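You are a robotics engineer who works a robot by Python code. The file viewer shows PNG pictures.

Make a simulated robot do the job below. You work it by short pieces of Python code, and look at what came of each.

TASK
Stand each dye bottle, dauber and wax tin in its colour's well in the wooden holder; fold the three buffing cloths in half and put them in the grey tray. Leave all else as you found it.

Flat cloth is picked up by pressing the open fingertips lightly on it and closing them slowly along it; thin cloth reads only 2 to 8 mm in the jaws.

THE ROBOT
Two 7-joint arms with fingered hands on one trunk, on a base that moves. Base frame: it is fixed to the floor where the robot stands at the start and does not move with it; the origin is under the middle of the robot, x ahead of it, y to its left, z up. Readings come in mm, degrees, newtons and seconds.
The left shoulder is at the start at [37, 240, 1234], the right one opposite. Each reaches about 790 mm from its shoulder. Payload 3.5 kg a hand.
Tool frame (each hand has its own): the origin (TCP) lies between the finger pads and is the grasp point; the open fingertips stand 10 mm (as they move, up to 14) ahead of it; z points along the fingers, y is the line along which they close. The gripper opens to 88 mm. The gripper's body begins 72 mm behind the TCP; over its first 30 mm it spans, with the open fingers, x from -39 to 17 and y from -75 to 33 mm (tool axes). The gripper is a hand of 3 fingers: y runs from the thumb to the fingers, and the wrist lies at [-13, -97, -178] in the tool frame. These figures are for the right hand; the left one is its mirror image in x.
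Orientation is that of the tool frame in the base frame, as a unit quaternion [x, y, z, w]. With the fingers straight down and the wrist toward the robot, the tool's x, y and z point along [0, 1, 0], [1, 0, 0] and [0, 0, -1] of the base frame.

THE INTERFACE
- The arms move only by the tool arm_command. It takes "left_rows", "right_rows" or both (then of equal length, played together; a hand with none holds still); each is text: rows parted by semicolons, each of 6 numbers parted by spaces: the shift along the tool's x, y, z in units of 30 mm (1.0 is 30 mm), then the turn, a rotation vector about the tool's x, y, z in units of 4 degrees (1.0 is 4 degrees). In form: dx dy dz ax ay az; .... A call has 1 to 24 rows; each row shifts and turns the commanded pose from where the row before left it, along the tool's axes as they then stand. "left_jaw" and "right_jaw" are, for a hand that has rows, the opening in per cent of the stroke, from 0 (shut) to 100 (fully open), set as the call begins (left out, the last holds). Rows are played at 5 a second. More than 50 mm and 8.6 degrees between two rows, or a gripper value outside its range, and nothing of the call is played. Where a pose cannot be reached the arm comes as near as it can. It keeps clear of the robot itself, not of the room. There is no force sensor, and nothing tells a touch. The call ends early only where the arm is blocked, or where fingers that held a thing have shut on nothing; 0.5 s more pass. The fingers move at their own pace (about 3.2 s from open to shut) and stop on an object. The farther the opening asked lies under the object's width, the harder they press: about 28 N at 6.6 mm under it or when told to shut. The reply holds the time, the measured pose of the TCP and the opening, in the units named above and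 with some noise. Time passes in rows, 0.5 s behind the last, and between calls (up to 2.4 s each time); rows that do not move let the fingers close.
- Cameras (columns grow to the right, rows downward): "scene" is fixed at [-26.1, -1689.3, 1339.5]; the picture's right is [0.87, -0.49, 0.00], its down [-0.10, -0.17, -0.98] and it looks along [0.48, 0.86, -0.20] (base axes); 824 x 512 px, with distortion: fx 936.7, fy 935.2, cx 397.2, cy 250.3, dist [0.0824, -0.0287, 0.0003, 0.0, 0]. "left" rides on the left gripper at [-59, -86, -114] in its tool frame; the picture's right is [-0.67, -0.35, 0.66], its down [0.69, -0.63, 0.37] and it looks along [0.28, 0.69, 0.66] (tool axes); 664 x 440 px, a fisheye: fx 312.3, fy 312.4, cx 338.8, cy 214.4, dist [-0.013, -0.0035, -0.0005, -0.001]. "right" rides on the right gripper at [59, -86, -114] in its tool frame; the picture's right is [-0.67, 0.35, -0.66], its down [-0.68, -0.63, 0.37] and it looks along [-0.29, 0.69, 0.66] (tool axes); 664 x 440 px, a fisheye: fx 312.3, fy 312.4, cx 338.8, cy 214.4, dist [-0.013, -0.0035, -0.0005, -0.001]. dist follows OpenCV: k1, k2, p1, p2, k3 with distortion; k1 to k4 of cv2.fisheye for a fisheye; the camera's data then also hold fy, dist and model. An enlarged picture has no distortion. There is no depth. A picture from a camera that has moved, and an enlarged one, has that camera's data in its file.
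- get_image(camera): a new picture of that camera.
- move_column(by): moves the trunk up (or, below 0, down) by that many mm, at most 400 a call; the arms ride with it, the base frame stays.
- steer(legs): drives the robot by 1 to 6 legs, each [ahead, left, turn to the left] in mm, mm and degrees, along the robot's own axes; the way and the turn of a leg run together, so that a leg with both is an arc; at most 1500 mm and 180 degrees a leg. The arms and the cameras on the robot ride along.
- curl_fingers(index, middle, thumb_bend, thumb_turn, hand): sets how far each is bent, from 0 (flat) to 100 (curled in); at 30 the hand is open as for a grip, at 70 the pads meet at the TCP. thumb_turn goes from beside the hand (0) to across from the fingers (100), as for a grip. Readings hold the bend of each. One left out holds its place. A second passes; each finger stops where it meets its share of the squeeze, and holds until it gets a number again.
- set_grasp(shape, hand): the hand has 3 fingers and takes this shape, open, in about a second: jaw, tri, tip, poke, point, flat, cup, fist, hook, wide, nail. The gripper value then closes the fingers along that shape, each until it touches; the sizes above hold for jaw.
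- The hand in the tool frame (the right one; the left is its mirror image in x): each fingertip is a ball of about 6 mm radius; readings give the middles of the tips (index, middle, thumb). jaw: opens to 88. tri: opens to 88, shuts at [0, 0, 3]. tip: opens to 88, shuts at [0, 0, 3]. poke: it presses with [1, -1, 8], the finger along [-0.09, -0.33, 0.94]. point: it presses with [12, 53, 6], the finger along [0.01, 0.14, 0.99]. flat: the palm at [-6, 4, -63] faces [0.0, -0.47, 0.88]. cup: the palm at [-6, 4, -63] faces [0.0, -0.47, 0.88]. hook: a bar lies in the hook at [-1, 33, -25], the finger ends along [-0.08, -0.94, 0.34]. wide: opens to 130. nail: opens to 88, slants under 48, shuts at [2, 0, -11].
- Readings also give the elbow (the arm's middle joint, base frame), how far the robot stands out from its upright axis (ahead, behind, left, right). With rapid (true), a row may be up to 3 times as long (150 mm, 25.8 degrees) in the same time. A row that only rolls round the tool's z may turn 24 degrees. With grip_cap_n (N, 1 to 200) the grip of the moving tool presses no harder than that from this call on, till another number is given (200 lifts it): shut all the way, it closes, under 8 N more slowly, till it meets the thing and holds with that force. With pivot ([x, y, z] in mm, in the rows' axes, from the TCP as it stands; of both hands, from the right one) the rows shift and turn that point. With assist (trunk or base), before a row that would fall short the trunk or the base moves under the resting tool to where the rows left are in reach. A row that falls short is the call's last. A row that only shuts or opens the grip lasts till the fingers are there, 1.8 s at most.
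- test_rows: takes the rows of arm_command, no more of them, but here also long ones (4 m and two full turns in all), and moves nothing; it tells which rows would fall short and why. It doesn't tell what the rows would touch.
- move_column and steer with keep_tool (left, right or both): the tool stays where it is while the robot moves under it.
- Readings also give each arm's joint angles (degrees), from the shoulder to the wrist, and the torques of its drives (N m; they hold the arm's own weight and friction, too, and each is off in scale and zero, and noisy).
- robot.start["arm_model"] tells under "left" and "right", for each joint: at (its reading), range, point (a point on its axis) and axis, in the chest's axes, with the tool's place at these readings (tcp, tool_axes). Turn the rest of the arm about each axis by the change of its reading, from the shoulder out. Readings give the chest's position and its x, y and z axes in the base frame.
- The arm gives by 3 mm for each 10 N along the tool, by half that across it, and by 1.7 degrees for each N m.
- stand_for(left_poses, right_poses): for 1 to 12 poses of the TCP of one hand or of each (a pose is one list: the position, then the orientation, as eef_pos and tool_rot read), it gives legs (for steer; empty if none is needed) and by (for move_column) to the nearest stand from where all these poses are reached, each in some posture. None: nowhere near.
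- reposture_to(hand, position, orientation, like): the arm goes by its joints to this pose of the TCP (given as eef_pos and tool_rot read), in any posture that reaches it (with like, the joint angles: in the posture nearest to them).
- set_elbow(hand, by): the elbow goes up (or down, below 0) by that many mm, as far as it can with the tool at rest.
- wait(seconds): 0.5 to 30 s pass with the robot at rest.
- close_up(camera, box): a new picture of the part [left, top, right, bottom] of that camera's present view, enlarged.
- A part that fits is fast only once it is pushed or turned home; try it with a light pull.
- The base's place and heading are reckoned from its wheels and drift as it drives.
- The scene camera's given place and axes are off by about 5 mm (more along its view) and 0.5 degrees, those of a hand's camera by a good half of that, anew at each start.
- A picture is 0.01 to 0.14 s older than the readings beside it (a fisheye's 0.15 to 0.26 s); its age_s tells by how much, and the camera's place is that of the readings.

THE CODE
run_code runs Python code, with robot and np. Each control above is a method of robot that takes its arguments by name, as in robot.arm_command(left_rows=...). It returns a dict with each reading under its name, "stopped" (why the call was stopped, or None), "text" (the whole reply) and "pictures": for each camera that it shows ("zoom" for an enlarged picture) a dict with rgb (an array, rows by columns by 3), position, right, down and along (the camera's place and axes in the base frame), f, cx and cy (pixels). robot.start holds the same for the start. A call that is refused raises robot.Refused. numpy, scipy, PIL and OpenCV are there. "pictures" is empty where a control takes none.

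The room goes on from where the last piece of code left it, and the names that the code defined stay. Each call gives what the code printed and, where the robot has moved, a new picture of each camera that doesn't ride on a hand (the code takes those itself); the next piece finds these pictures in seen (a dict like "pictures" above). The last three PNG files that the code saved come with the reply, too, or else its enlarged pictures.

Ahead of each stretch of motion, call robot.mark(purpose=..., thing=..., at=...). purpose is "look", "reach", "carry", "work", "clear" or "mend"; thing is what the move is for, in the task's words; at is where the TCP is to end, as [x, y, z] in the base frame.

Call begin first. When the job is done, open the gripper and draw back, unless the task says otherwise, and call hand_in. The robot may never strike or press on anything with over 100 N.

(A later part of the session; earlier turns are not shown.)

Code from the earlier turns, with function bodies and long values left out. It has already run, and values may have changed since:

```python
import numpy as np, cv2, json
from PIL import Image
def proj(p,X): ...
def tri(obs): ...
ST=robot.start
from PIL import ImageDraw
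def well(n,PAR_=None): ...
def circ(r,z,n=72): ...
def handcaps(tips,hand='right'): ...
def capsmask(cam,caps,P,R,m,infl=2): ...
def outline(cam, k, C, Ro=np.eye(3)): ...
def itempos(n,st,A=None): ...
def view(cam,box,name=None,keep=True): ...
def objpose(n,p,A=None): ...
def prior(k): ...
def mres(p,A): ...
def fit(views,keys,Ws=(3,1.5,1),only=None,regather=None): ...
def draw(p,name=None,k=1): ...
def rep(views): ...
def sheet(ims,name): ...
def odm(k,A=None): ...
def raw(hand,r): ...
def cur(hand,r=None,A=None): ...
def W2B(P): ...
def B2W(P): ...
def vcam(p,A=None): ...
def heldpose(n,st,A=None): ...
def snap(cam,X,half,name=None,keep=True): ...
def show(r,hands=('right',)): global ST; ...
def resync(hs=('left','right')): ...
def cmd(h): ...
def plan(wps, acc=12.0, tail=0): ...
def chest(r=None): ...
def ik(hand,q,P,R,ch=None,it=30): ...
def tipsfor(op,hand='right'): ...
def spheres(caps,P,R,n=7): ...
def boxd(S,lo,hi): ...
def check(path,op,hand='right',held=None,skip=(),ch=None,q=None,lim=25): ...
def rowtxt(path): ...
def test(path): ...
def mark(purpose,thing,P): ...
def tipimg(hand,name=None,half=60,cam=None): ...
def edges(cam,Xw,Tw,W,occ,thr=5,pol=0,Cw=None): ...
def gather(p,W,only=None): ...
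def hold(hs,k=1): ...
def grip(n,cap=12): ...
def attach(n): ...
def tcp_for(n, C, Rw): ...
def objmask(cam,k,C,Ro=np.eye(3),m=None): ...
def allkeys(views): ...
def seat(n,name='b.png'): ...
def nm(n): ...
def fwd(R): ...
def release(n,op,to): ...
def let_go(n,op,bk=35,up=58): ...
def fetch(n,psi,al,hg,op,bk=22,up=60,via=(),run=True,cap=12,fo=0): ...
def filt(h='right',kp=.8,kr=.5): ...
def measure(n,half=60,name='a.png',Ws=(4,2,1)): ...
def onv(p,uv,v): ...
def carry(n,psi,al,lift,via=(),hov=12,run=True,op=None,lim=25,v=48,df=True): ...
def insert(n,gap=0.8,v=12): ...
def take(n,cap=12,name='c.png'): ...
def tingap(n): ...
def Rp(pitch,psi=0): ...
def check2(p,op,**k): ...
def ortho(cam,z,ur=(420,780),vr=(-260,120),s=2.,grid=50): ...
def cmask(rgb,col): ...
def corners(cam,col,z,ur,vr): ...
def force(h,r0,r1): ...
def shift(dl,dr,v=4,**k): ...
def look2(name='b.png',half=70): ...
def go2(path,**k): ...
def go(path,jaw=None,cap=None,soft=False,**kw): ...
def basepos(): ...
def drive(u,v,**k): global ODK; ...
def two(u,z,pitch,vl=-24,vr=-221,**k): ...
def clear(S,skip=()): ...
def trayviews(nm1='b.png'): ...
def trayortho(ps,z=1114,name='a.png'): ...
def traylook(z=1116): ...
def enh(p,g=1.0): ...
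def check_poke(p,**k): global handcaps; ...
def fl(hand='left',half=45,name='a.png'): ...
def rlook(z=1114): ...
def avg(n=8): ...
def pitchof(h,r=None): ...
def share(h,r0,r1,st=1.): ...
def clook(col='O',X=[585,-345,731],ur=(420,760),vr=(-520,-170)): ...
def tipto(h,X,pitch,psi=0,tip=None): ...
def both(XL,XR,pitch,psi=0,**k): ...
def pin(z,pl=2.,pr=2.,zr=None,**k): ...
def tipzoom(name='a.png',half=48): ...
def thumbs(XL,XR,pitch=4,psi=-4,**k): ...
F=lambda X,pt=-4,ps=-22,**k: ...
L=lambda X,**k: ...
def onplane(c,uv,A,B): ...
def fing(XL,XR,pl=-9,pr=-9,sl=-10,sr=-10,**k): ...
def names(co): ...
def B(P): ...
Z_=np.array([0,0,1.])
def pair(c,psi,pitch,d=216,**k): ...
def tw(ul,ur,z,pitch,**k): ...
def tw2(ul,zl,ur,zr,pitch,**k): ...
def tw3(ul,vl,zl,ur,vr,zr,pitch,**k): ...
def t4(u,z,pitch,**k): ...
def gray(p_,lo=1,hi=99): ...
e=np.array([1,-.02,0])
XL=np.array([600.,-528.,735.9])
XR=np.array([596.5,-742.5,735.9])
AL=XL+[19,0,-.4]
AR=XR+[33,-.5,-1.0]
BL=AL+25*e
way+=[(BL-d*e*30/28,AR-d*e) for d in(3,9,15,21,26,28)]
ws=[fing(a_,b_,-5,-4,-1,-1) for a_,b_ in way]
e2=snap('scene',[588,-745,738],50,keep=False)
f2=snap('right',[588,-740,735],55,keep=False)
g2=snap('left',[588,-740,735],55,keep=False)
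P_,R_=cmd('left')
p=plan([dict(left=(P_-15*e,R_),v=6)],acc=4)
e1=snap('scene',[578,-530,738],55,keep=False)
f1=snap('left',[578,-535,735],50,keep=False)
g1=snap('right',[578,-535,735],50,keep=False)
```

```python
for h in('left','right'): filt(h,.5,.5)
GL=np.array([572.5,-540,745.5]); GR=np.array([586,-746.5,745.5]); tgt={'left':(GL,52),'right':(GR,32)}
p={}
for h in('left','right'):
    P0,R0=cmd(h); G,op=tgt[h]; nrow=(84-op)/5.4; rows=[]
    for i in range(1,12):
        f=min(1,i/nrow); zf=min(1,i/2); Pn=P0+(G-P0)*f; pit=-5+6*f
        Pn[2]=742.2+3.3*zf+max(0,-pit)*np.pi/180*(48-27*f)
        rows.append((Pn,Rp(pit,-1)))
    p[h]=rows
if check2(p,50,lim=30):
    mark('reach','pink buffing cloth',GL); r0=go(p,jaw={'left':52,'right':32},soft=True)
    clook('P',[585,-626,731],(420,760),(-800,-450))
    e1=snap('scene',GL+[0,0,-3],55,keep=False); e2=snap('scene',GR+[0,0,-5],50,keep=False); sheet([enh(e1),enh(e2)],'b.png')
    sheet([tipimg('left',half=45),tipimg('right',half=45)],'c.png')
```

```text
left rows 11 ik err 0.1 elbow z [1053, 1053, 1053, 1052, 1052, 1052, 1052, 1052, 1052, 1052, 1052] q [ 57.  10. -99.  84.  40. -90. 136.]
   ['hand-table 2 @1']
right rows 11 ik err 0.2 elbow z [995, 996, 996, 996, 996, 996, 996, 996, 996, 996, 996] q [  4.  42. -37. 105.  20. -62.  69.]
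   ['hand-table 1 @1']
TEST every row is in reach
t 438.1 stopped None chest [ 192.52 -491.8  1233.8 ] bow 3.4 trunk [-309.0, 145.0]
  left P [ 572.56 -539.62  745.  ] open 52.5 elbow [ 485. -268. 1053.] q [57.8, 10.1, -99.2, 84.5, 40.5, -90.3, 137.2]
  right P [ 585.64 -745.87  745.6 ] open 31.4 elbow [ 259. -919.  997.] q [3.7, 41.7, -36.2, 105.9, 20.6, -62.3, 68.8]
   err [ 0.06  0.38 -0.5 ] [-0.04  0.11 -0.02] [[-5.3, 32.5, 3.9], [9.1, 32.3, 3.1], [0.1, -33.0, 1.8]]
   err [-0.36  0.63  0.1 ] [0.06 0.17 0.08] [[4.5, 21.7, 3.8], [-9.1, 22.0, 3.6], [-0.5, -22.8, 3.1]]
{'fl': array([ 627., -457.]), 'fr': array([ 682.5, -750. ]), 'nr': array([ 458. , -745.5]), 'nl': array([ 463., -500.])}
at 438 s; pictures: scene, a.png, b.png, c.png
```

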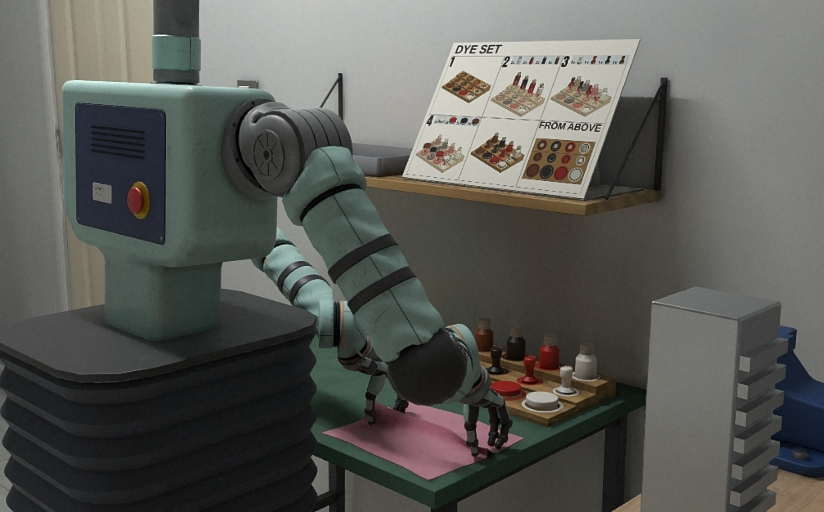

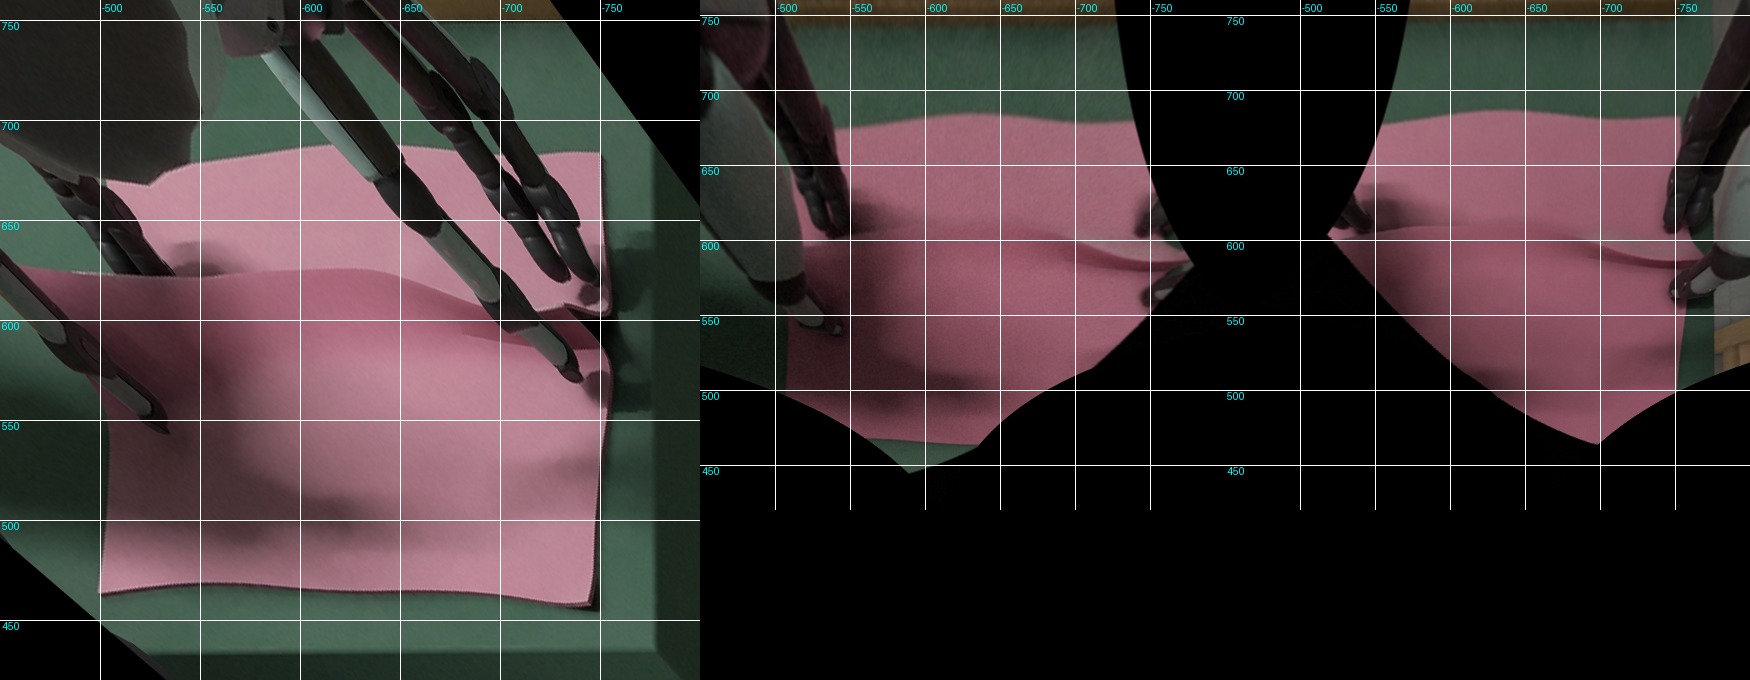

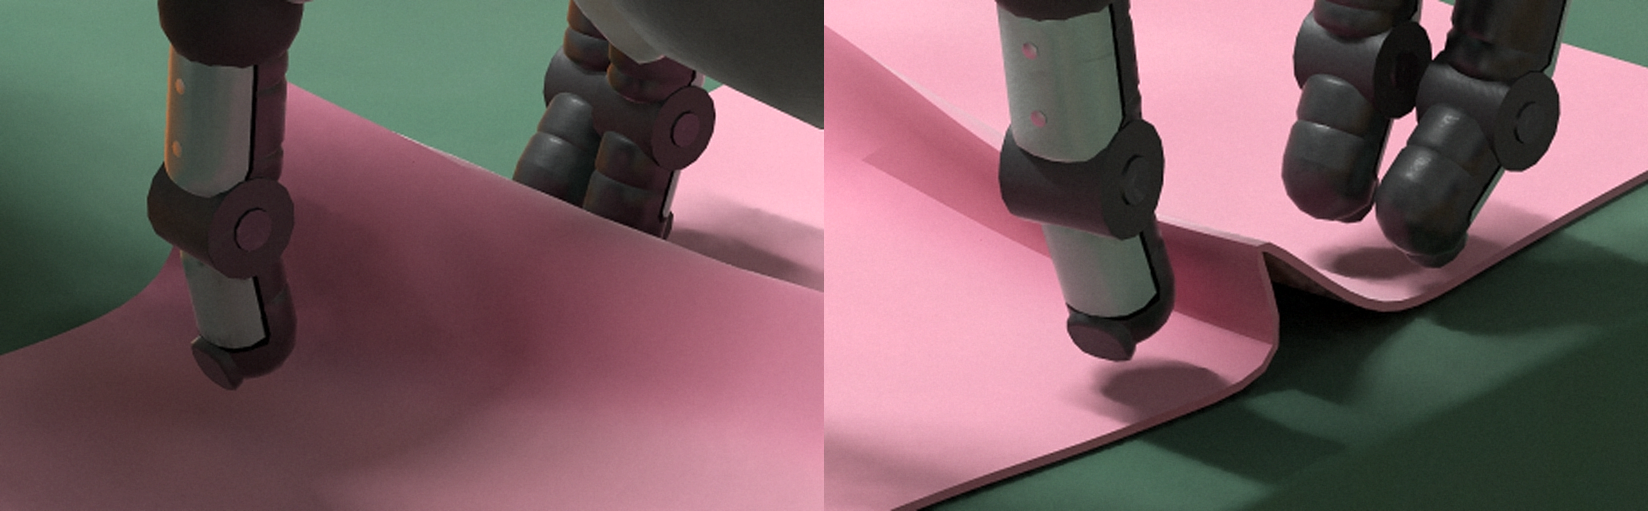

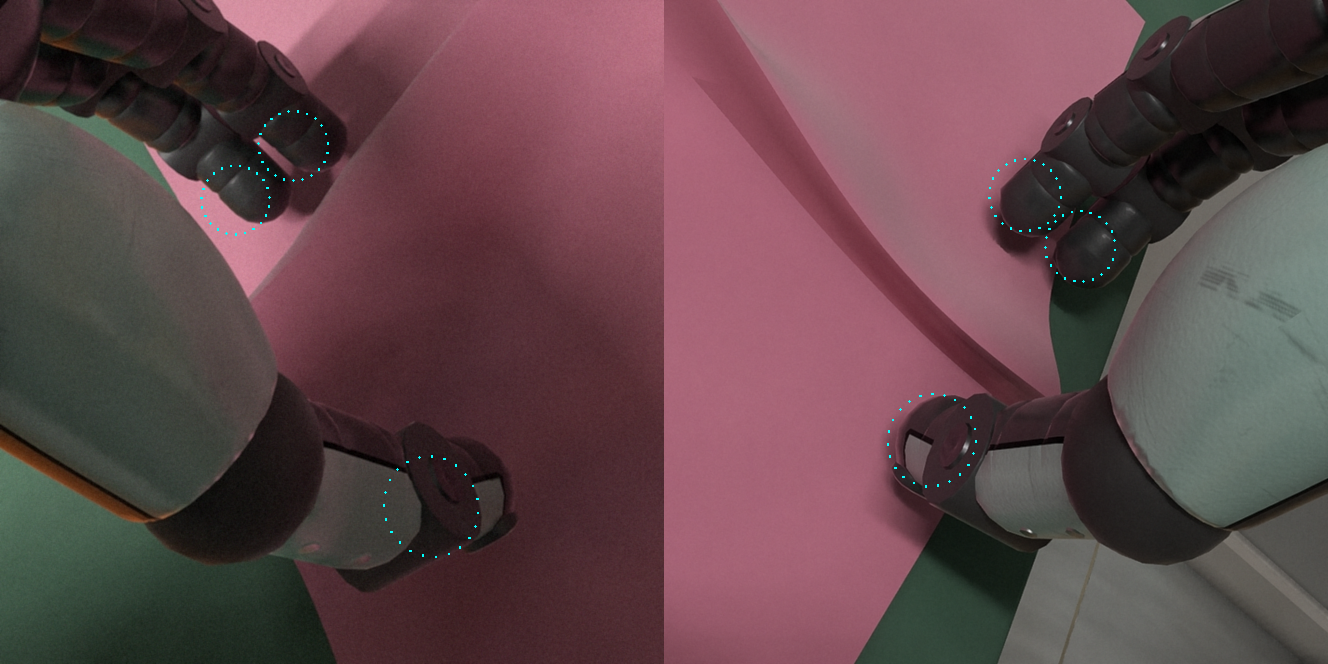

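```python
w={'left':(cmd('left')[0]+[3,2,-3.2],cmd('left')[1]),'right':(cmd('right')[0]+[2,0,-4.0],cmd('right')[1])}
mark('reach','pink buffing cloth',w['left'][0]); r4=go({h:[v]*11 for h,v in w.items()},jaw=0,cap=25,soft=True)
for h in('left','right'): print(h,'F',force(h,r0,r4).round(1))
clook('P',[585,-626,731],(420,760),(-800,-450))
e1=snap('scene',GL+[0,0,3],55,keep=False); e2=snap('scene',GR+[0,0,0],50,keep=False); sheet([enh(e1),enh(e2)],'b.png'); look2('c.png',35)
```

```text
t 440.8 stopped None chest [ 192.11 -491.79 1233.8 ] bow 3.4 trunk [-309.0, 145.0]
  left P [ 574.77 -537.77  742.  ] open 0.0 elbow [ 485. -268. 1053.] q [57.8, 10.2, -99.4, 83.8, 40.0, -89.2, 136.7]
  right P [ 587.35 -746.79  741.8 ] open 0.0 elbow [ 260. -917.  996.] q [4.1, 41.4, -36.4, 104.7, 20.3, -61.5, 68.5]
   err [-0.73  0.23 -0.3 ] [-0.04  0.11 -0.08] [[-5.4, 1.4, 3.0], [10.2, 0.9, 3.9], [-1.4, -10.0, 3.1]]
   err [-0.65 -0.29  0.3 ] [-0.08  0.36  0.08] [[5.4, 2.9, 4.1], [-10.3, 0.3, 4.5], [-0.1, -9.2, 4.1]]
left F [-0.3  0.3  2.8]
right F [-0.6 -0.3  2.6]
{'fl': array([ 660., -499.]), 'fr': array([ 673.5, -700. ]), 'nr': array([ 467. , -749.5]), 'nl': array([ 461.5, -503.5])}
at 441 s; pictures: scene, a.png, b.png, c.png
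```

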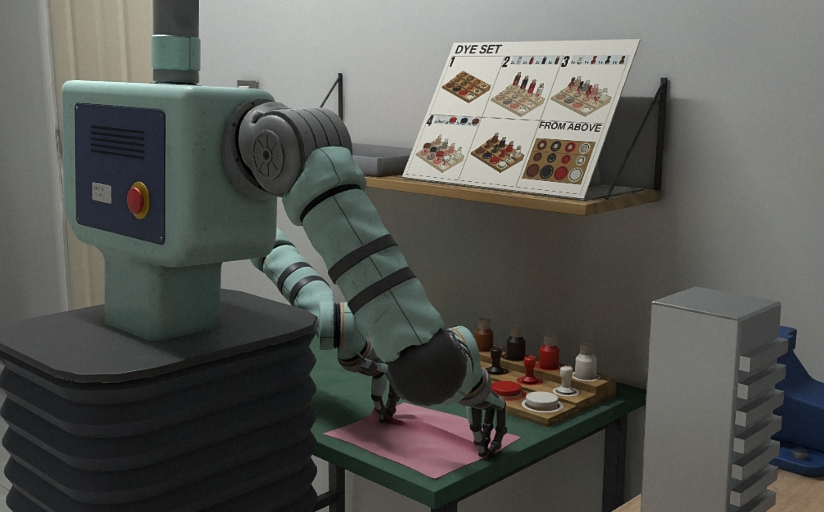

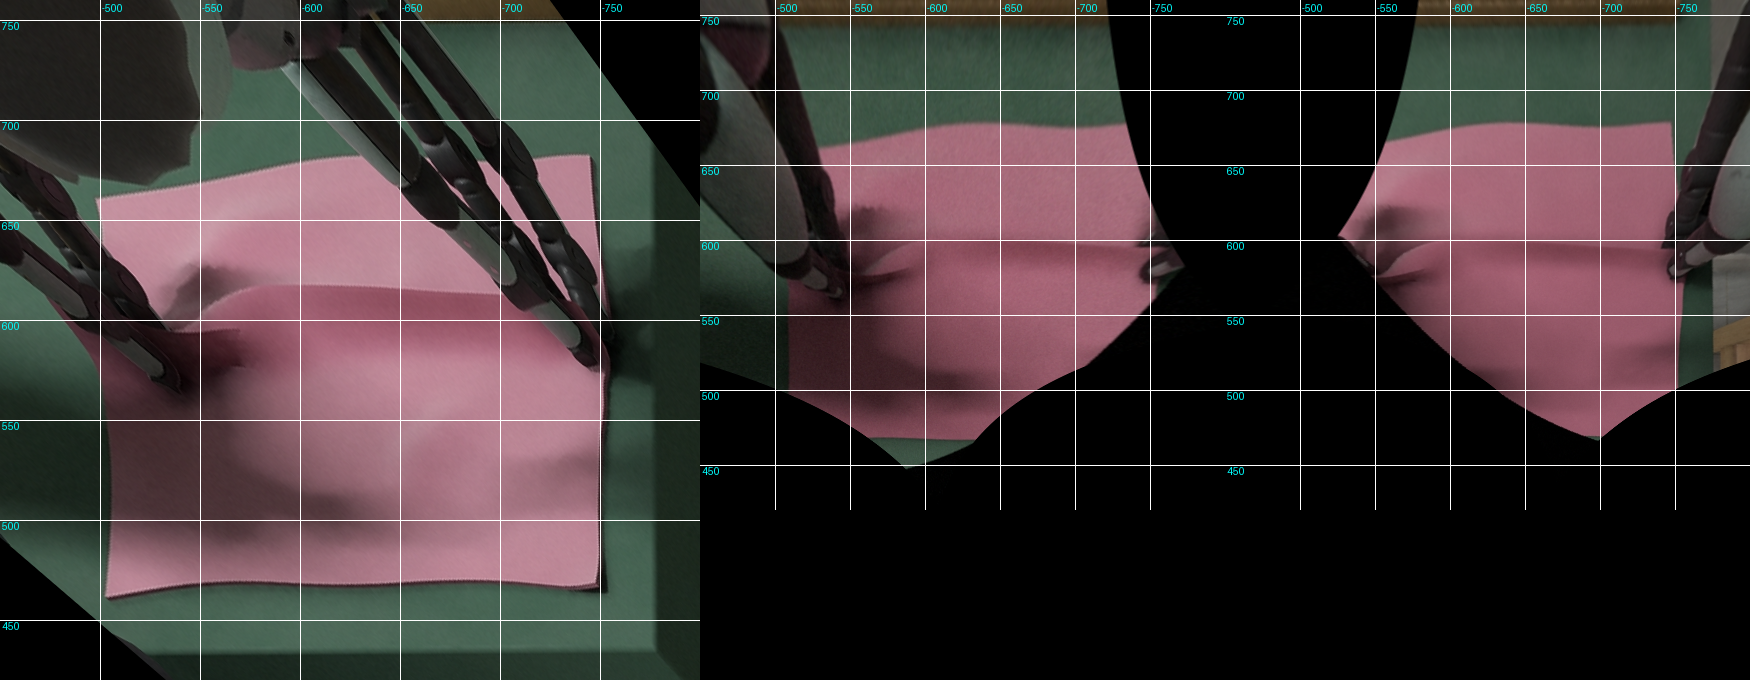

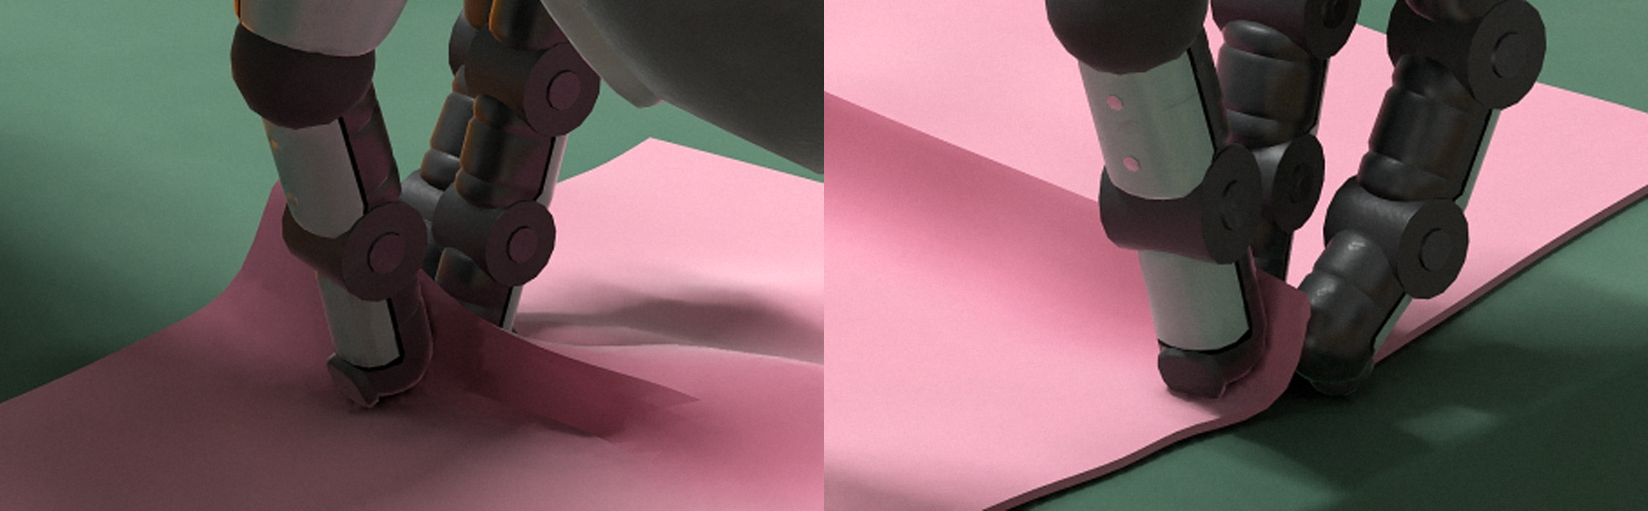

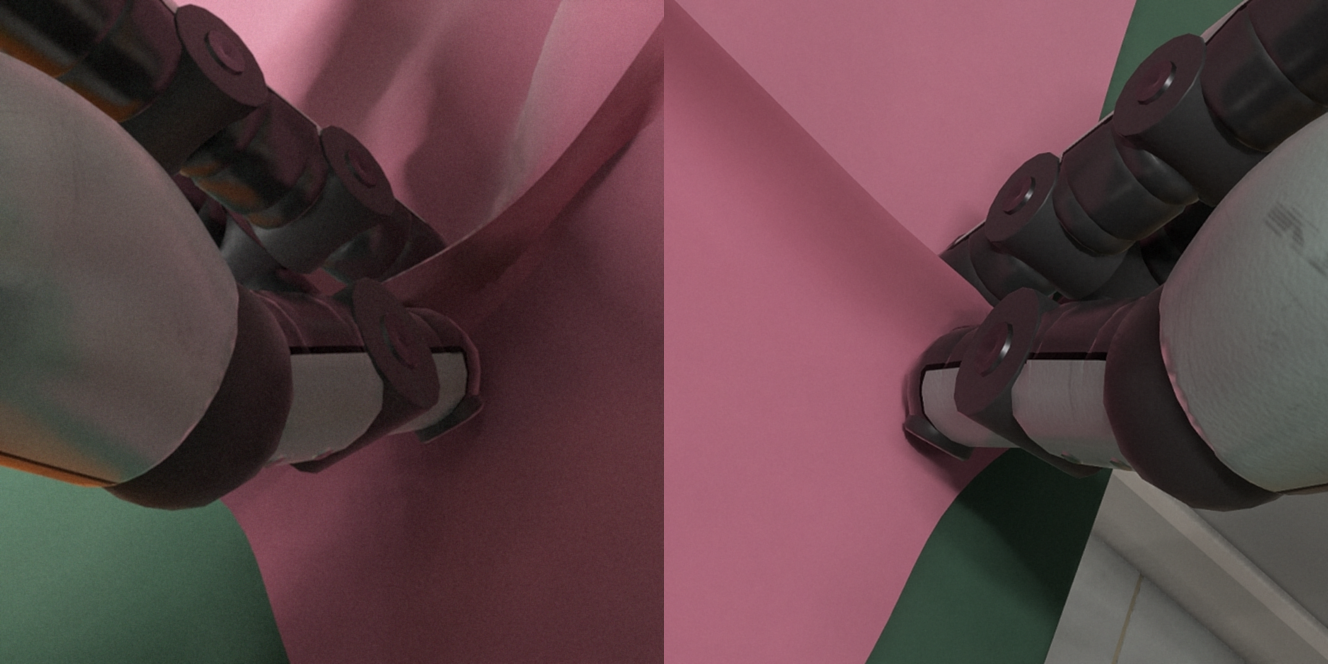

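```python
for h in('left','right'): filt(h,.5,.5)
PL,PR=cmd('left')[0],cmd('right')[0]
w1=dict(left=(PL+[1,0,60],Rp(1,-1)),right=(PR+[-1,0,60],Rp(1,-1)),v=12,b=30)
p=plan([w1,pair([585,-630,900],1,4,d=210,v=22,b=50),pair([625,-540,1040],0,20,d=210,v=36,b=70),pair([672,-504,1200],0,38,d=210,v=36)],acc=6)
if check2(p,2,lim=50):
    mark('carry','pink buffing cloth',[860,-29,1140]); r1=go(p,soft=True)
    s=snap('scene',[690,-504,1130],170,keep=False); Image.fromarray(s['rgb']).save('a.png'); look2('b.png',120)
```

```text
left rows 22 ik err 0.2 elbow z [1055, 1059, 1064, 1068, 1074, 1080, 1087, 1095, 1103, 1115, 1128, 1144, 1161, 1179, 1197, 1216, 1234, 1248, 1259, 1267, 1272, 1274] q [  85.   55.  -66.  137.   65. -124.  136.]
   ['hand-table 4 @1']
right rows 22 ik err 0.3 elbow z [995, 998, 1001, 1004, 1007, 1011, 1015, 1018, 1021, 1021, 1016, 1009, 1003, 1001, 1002, 1008, 1017, 1028, 1038, 1047, 1053, 1056] q [  48.   23.  -24.  137.   45. -133.   88.]
   ['hand-table 3 @1']
TEST every row is in reach
t 446.5 stopped None chest [ 193.57 -490.34 1233.6 ] bow 3.5 trunk [-309.0, 145.0]
  left P [ 672.44 -397.12 1198.1 ] open 0.0 elbow [ 510.  -99. 1272.] q [85.2, 54.5, -65.7, 137.4, 66.3, -126.0, 136.5]
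  right P [ 672.05 -609.53 1199.3 ] open 0.0 elbow [ 476. -801. 1057.] q [48.2, 23.1, -23.9, 138.1, 45.7, -134.6, 89.1]
   err [ 0.44  1.88 -1.9 ] [-0.01 -0.01  0.21] [[-5.1, 2.1, 4.2], [8.5, 1.5, 3.1], [-0.4, -8.8, 3.4]]
   err [ 0.05 -0.53 -0.7 ] [ 0.03 -0.12 -0.19] [[4.7, 2.3, 2.9], [-8.6, 1.2, 4.0], [1.4, -8.8, 5.0]]
at 447 s; pictures: scene, a.png, b.png
```

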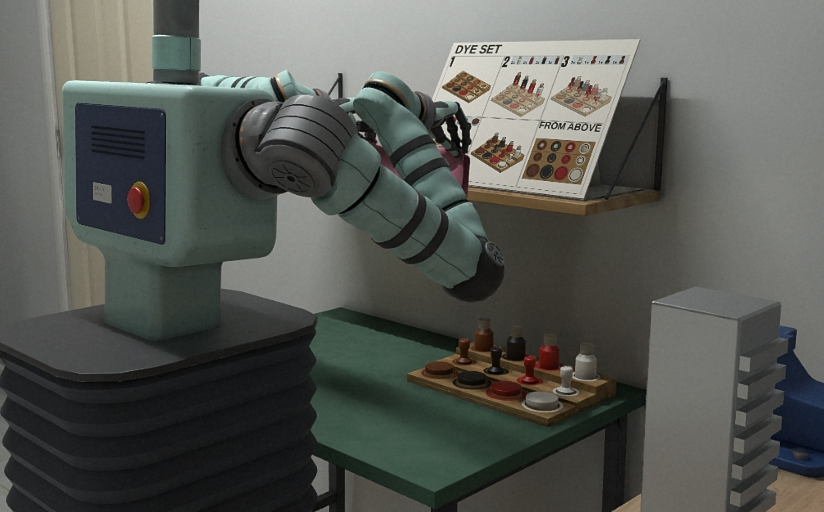

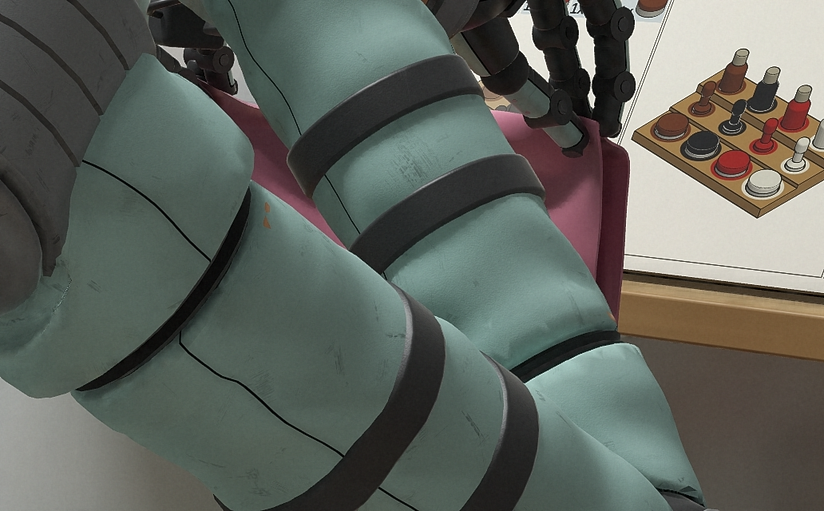

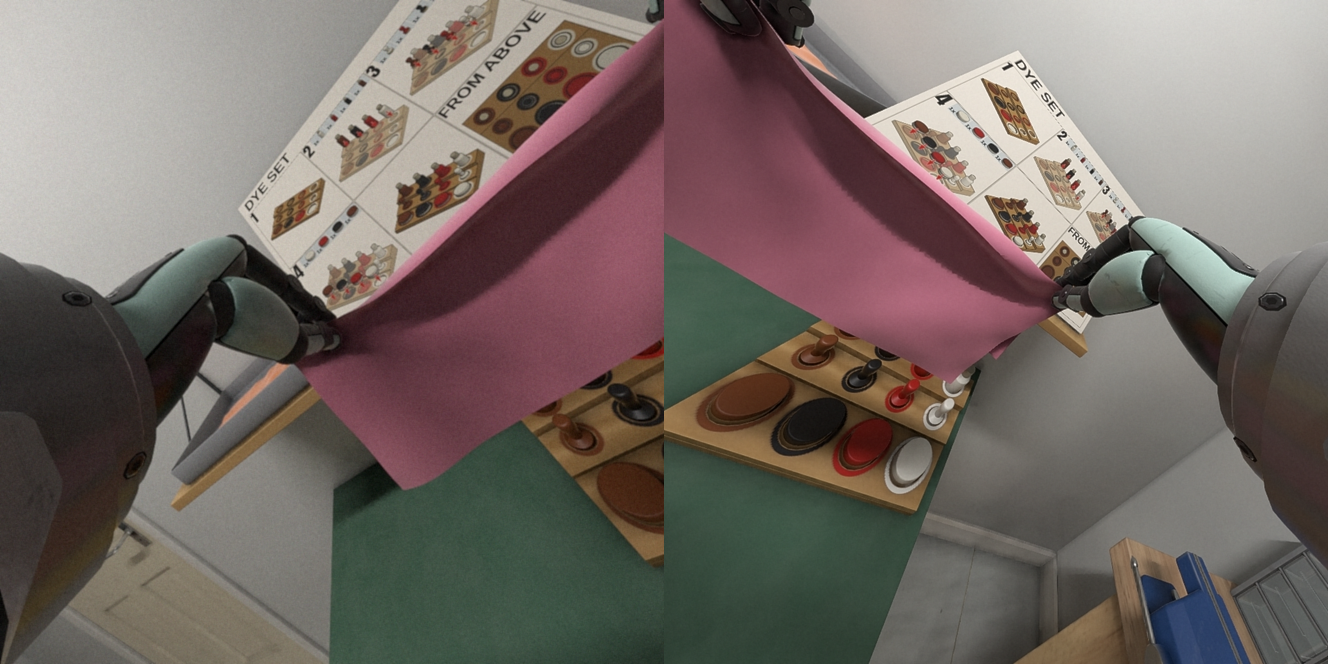

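```python
drive(221,-126)
for h in('left','right'): print(cur(h)[0])
s=snap('scene',[700,-124,1140],190,keep=False); Image.fromarray(s['rgb']).save('a.png')
ims=[]
for h in('left','right'):
    P,R=cur(h); p_=snap('scene',P,70,keep=False); c=vcam(p_); im=enh(p_); d=ImageDraw.Draw(im)
    for t in ST[h+'_fingertips']:
        X_=P+R@np.array(t); u,v=proj(c,X_); rr=6*c['f']/np.linalg.norm(X_-c['position']); d.ellipse([u-rr,v-rr,u+rr,v+rr],outline=(0,255,255))
    ims.append(im)
sheet(ims,'b.png')
a=view('left',None,keep=False); b=view('right',None,keep=False); sheet([ortho(vcam(q_),1147,(780,1040),(-330,90),s=1.9)[0] for q_ in(a,b)],'c.png')
```

```text
leg [ 14.9 365.    0. ]
t 449.2 stopped None chest [ 211.98 -124.31 1233.6 ] bow 3.4 trunk [-309.0, 146.0]
  left P [ 691.26  -33.6  1198.3 ] open 0.0 elbow [ 530.  268. 1272.] q [85.2, 54.3, -65.7, 137.4, 66.4, -126.1, 136.6]
  right P [ 689.87 -245.52 1199.  ] open 0.0 elbow [ 493. -433. 1057.] q [48.2, 23.1, -23.9, 138.1, 45.7, -134.7, 89.1]
base [ 225.   -122.18    0.  ] 16.0 [array([-0.43, -2.62, -1.7 ]), array([-1.47, -4.53, -1.  ])]
[ 691.26  -33.6  1198.3 ]
[ 689.87 -245.52 1199.  ]
at 450 s; pictures: scene, a.png, b.png, c.png
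```

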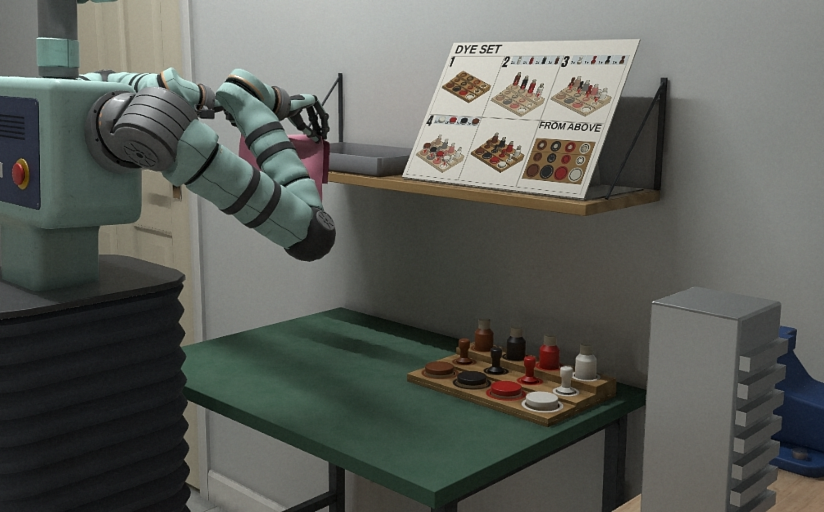

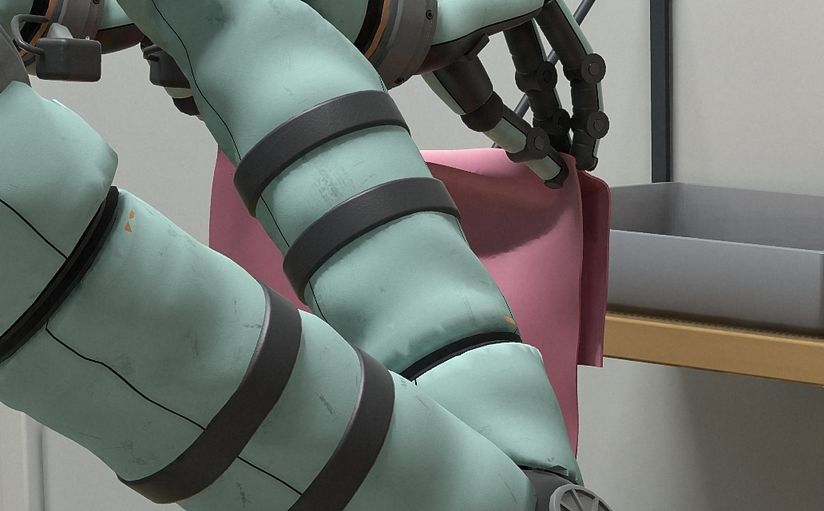

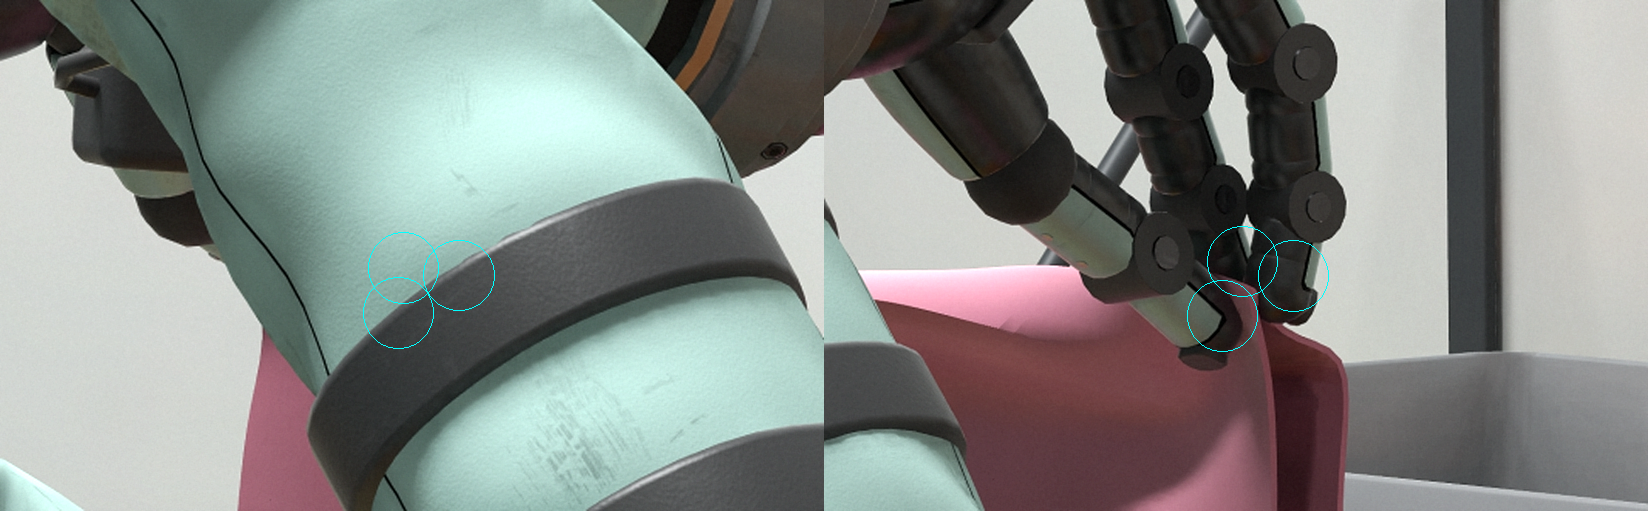

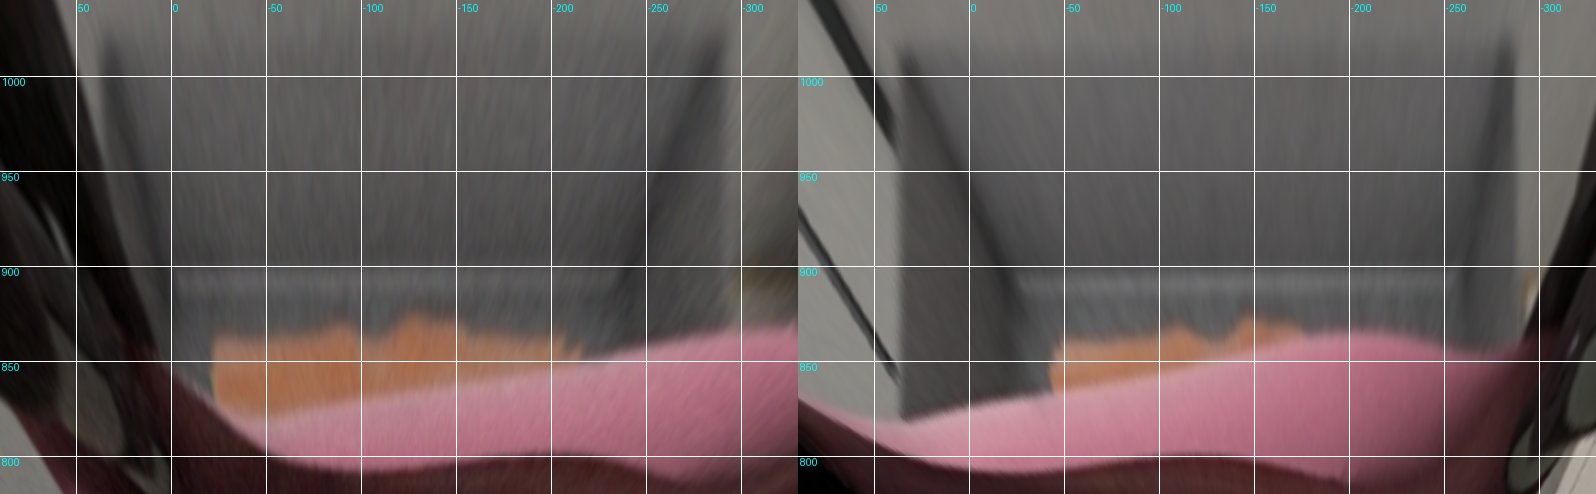

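```python
import inspect
print(cur('left')[0] if isinstance(cur('left'),tuple) else cur('left'))
print(cur('right')[0] if isinstance(cur('right'),tuple) else cur('right'))
print(basepos())
```

```text
[ 691.26  -33.6  1198.3 ]
[ 689.87 -245.52 1199.  ]
[ 225.   -122.18    0.  ]
at 450 s; pictures: none, as the robot has not moved
```

```python
s=snap('scene',[760,-140,1150],230,keep=False)
Image.fromarray(s['rgb']).save('a.png')
a=snap('left',[700,-140,1130],170,keep=False); b=snap('right',[700,-140,1130],170,keep=False)
sheet([Image.fromarray(a['rgb']),Image.fromarray(b['rgb'])],'b.png')
fa=view('left',None,keep=False); fb=view('right',None,keep=False)
sheet([Image.fromarray(fa['rgb']),Image.fromarray(fb['rgb'])],'c.png')
print(ST['left_gripper'] if 'left_gripper' in ST else list(ST.keys()))
```

```text
['stopped', 'text', 't', 'left_eef_pos', 'left_tool_rot', 'left_opening', 'left_shape', 'left_bend', 'left_fingertips', 'left_joint angles', 'left_joint torques', 'left_elbow', 'right_eef_pos', 'right_tool_rot', 'right_opening', 'right_shape', 'right_bend', 'right_fingertips', 'right_joint angles', 'right_joint torques', 'right_elbow', 'trunk travel left (down, up)', 'robot x, y, heading', 'stands out', 'chest position', 'chest axes', 'pictures', 'odk']
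at 450 s; pictures: a.png, b.png, c.png
```

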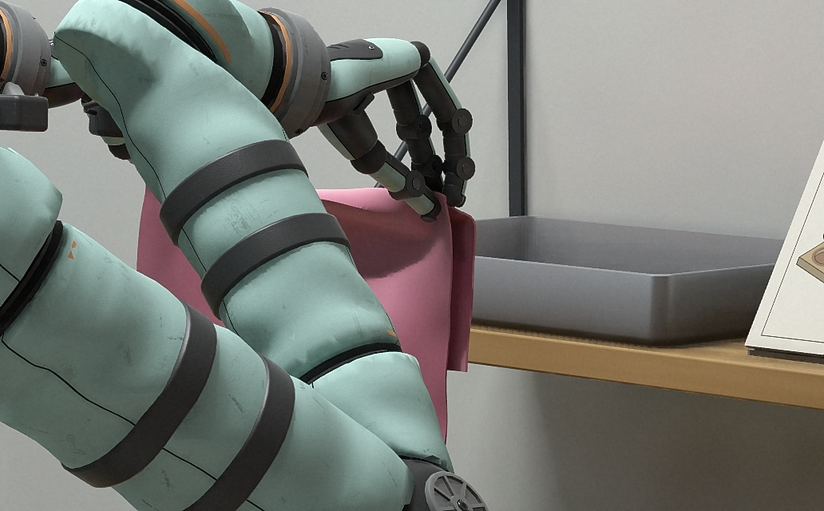

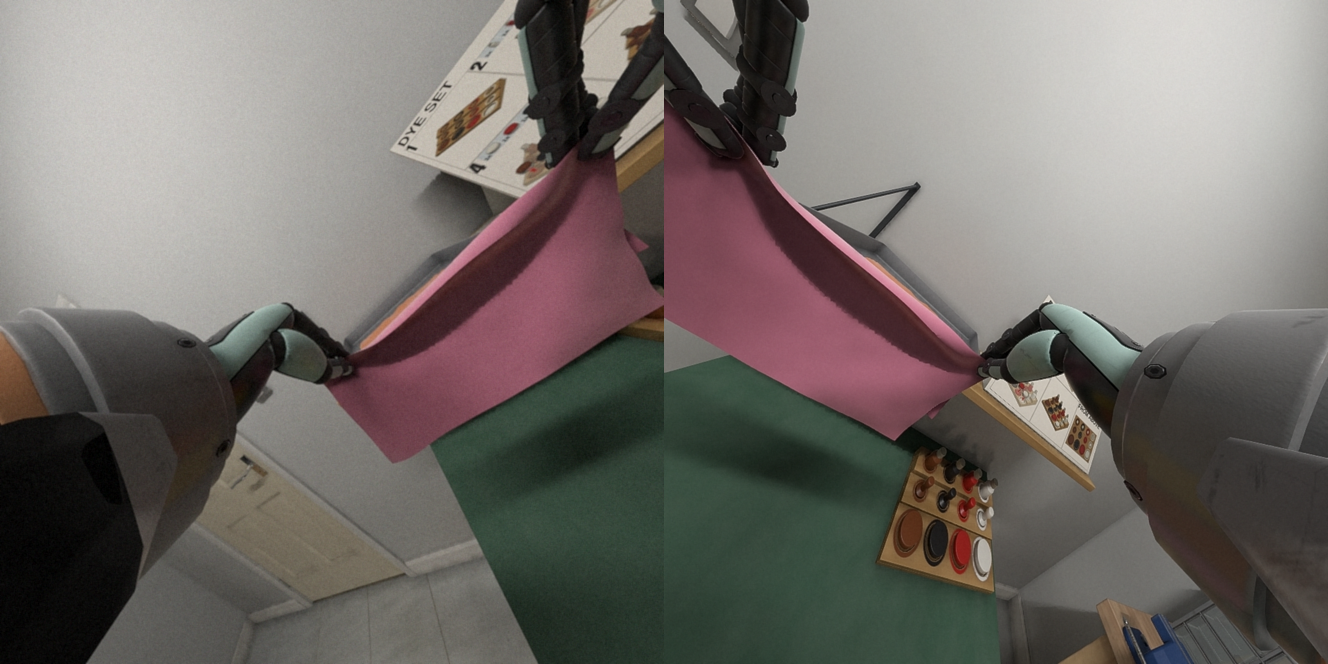

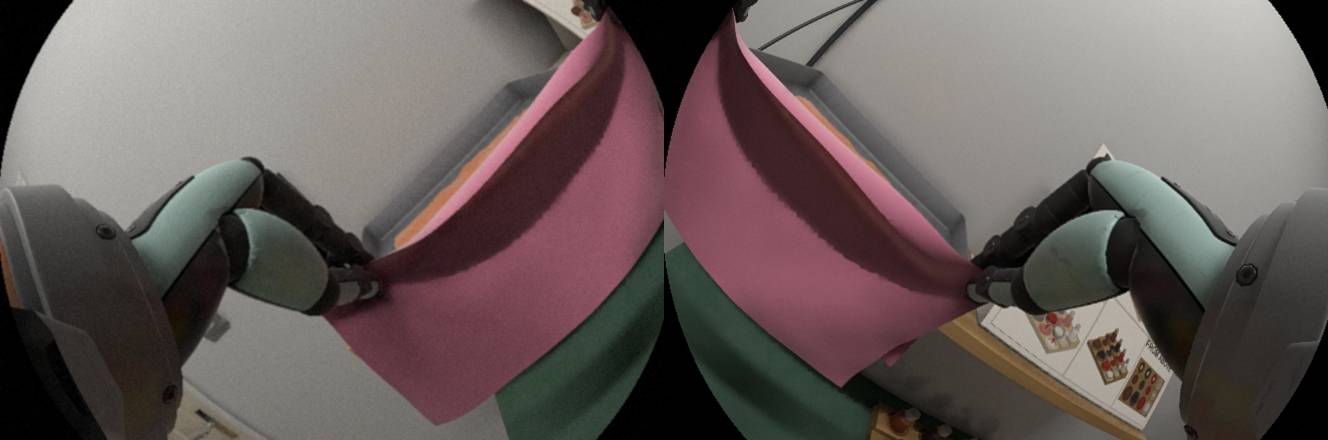

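```python
VL,VR=-28.5,-239.5
for h in('left','right'): filt(h)
p=plan([two(735,1307,48,vl=VL-3,vr=VR-3,v=36,b=70),two(950,1299,42,vl=VL,vr=VR,v=34,b=14),two(974,1274,36,vl=VL,vr=VR,v=16)],acc=7)
print(len(p['left']))
ok=check2(p,3)
print(ok)
```

```text
17
left rows 17 ik err 0.3 elbow z [1274, 1280, 1287, 1297, 1305, 1309, 1308, 1307, 1306, 1306, 1306, 1307, 1307, 1307, 1306, 1306, 1305] q [ 98.  35. -68.  56.  53. -59.  76.]
   []
right rows 17 ik err 0.3 elbow z [1060, 1068, 1080, 1097, 1120, 1141, 1156, 1168, 1181, 1194, 1205, 1214, 1220, 1226, 1230, 1236, 1239] q [ 85.  26. -33.  56.  37. -68.  58.]
   []
TEST every row is in reach
True
at 450 s; pictures: scene
```

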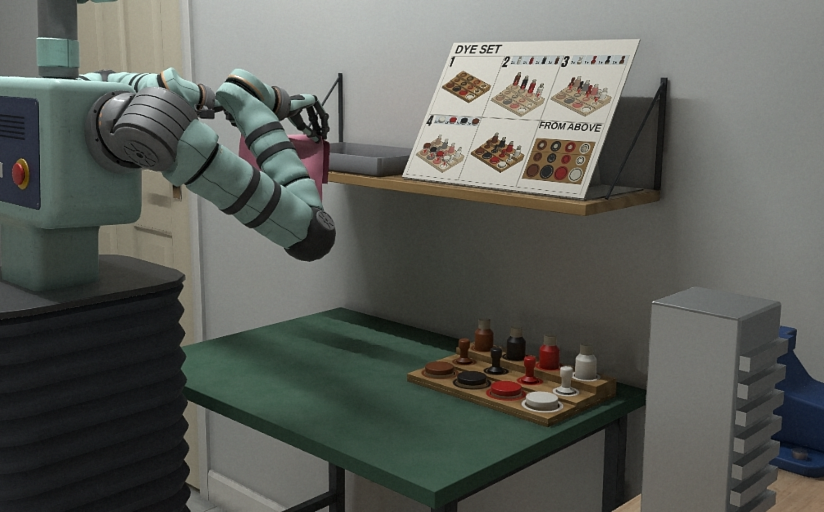

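```python
mark('carry','pink buffing cloth',[870,-134,1141])
r=go(p,soft=True)
s=snap('scene',[940,-140,1190],170,keep=False)
Image.fromarray(s['rgb']).save('a.png')
a=snap('left',[985,-140,1170],170,keep=False); b=snap('right',[985,-140,1170],170,keep=False)
sheet([Image.fromarray(a['rgb']),Image.fromarray(b['rgb'])],'b.png')
```

```text
t 454.0 stopped None chest [ 212.45 -120.91 1239.3 ] bow 3.3 trunk [-309.0, 146.0]
  left P [ 974.45  -24.99 1274.3 ] open 0.0 elbow [ 564.  162. 1306.] q [96.5, 35.2, -66.2, 58.3, 50.8, -60.3, 76.8]
  right P [ 974.17 -236.29 1274.5 ] open 0.0 elbow [ 567. -387. 1239.] q [83.9, 25.3, -31.5, 57.9, 35.6, -68.7, 57.8]
   err [0.45 3.51 0.3 ] [-0.44 -0.29 -0.1 ] [[-5.1, 2.1, 4.2], [8.5, 1.5, 3.1], [-0.4, -8.8, 3.4]]
   err [0.17 3.21 0.5 ] [-0.15  0.06 -0.01] [[4.7, 2.3, 2.9], [-8.6, 1.2, 4.0], [1.4, -8.8, 5.0]]
at 456 s; pictures: scene, a.png, b.png
```

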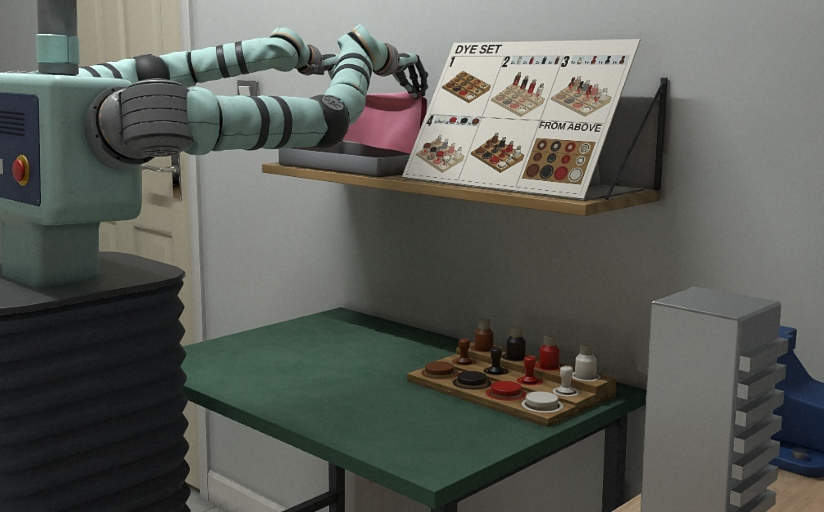

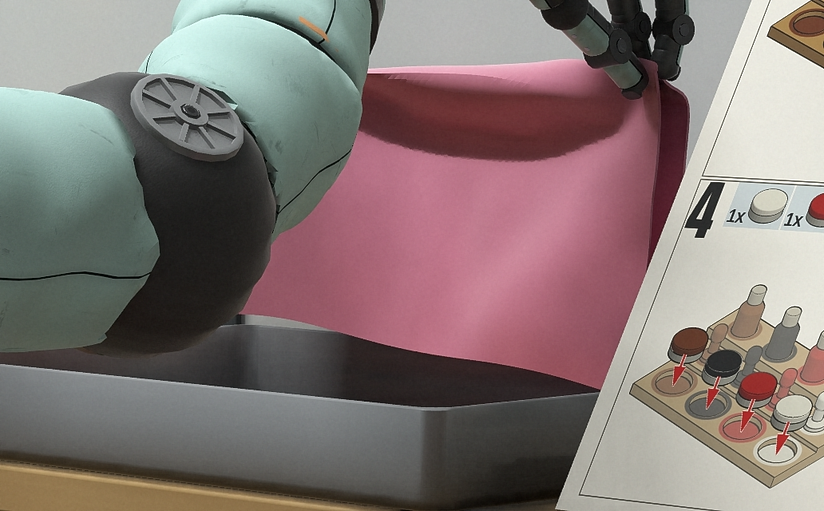

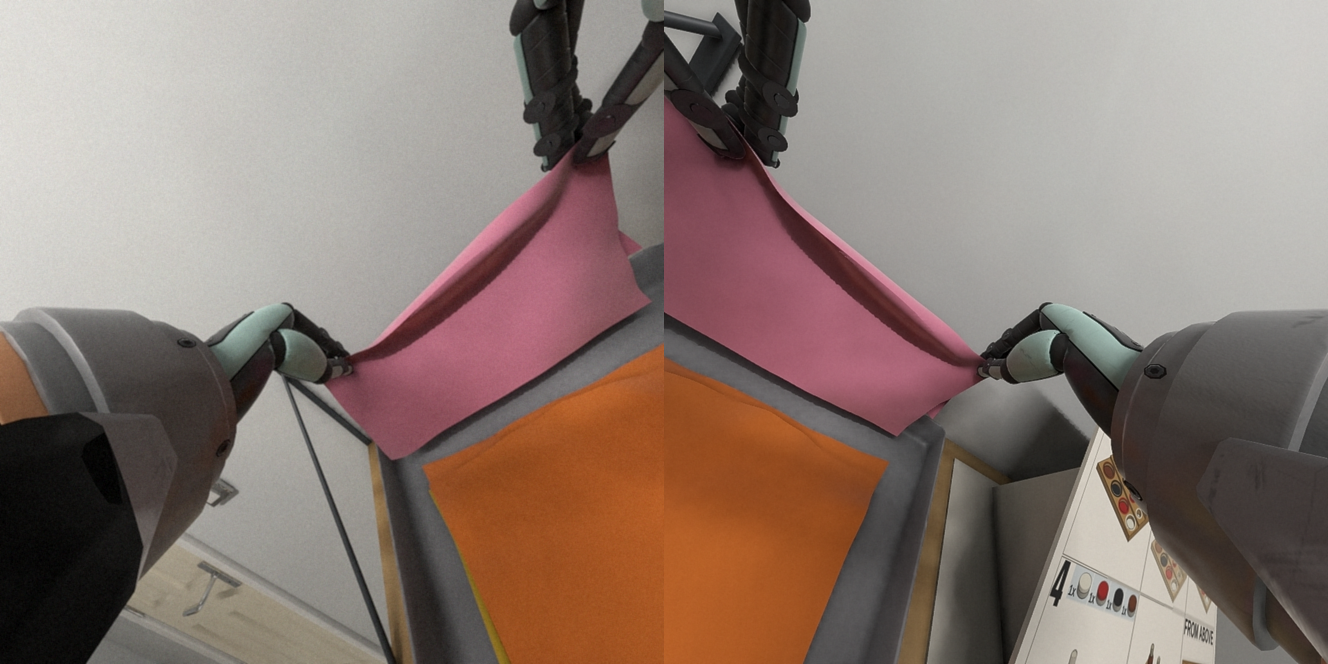

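```python
ca,cb=vcam(a),vcam(b)
print('right near corner',tri([(ca,(650,302)),(cb,(232,436))]))
print('right far corner',tri([(ca,(640,249)),(cb,(271,418))]))
a2=snap('left',[990,0,1160],70,keep=False); b2=snap('right',[990,0,1160],90,keep=False)
a3=snap('left',[990,-245,1160],80,keep=False); b3=snap('right',[990,-245,1160],70,keep=False)
sheet([Image.fromarray(a2['rgb']),Image.fromarray(b2['rgb'])],'a.png')
sheet([Image.fromarray(a3['rgb']),Image.fromarray(b3['rgb'])],'b.png')
print(a2['rgb'].shape,b2['rgb'].shape,a3['rgb'].shape,b3['rgb'].shape)
```

```text
right near corner (array([ 982.79, -234.52, 1135.92]), [0.3, 0.3])
right far corner (array([ 991.07, -253.37, 1173.4 ]), [1.2, 1.2])
(664, 664, 3) (664, 664, 3) (664, 664, 3) (664, 664, 3)
at 456 s; pictures: a.png, b.png
```

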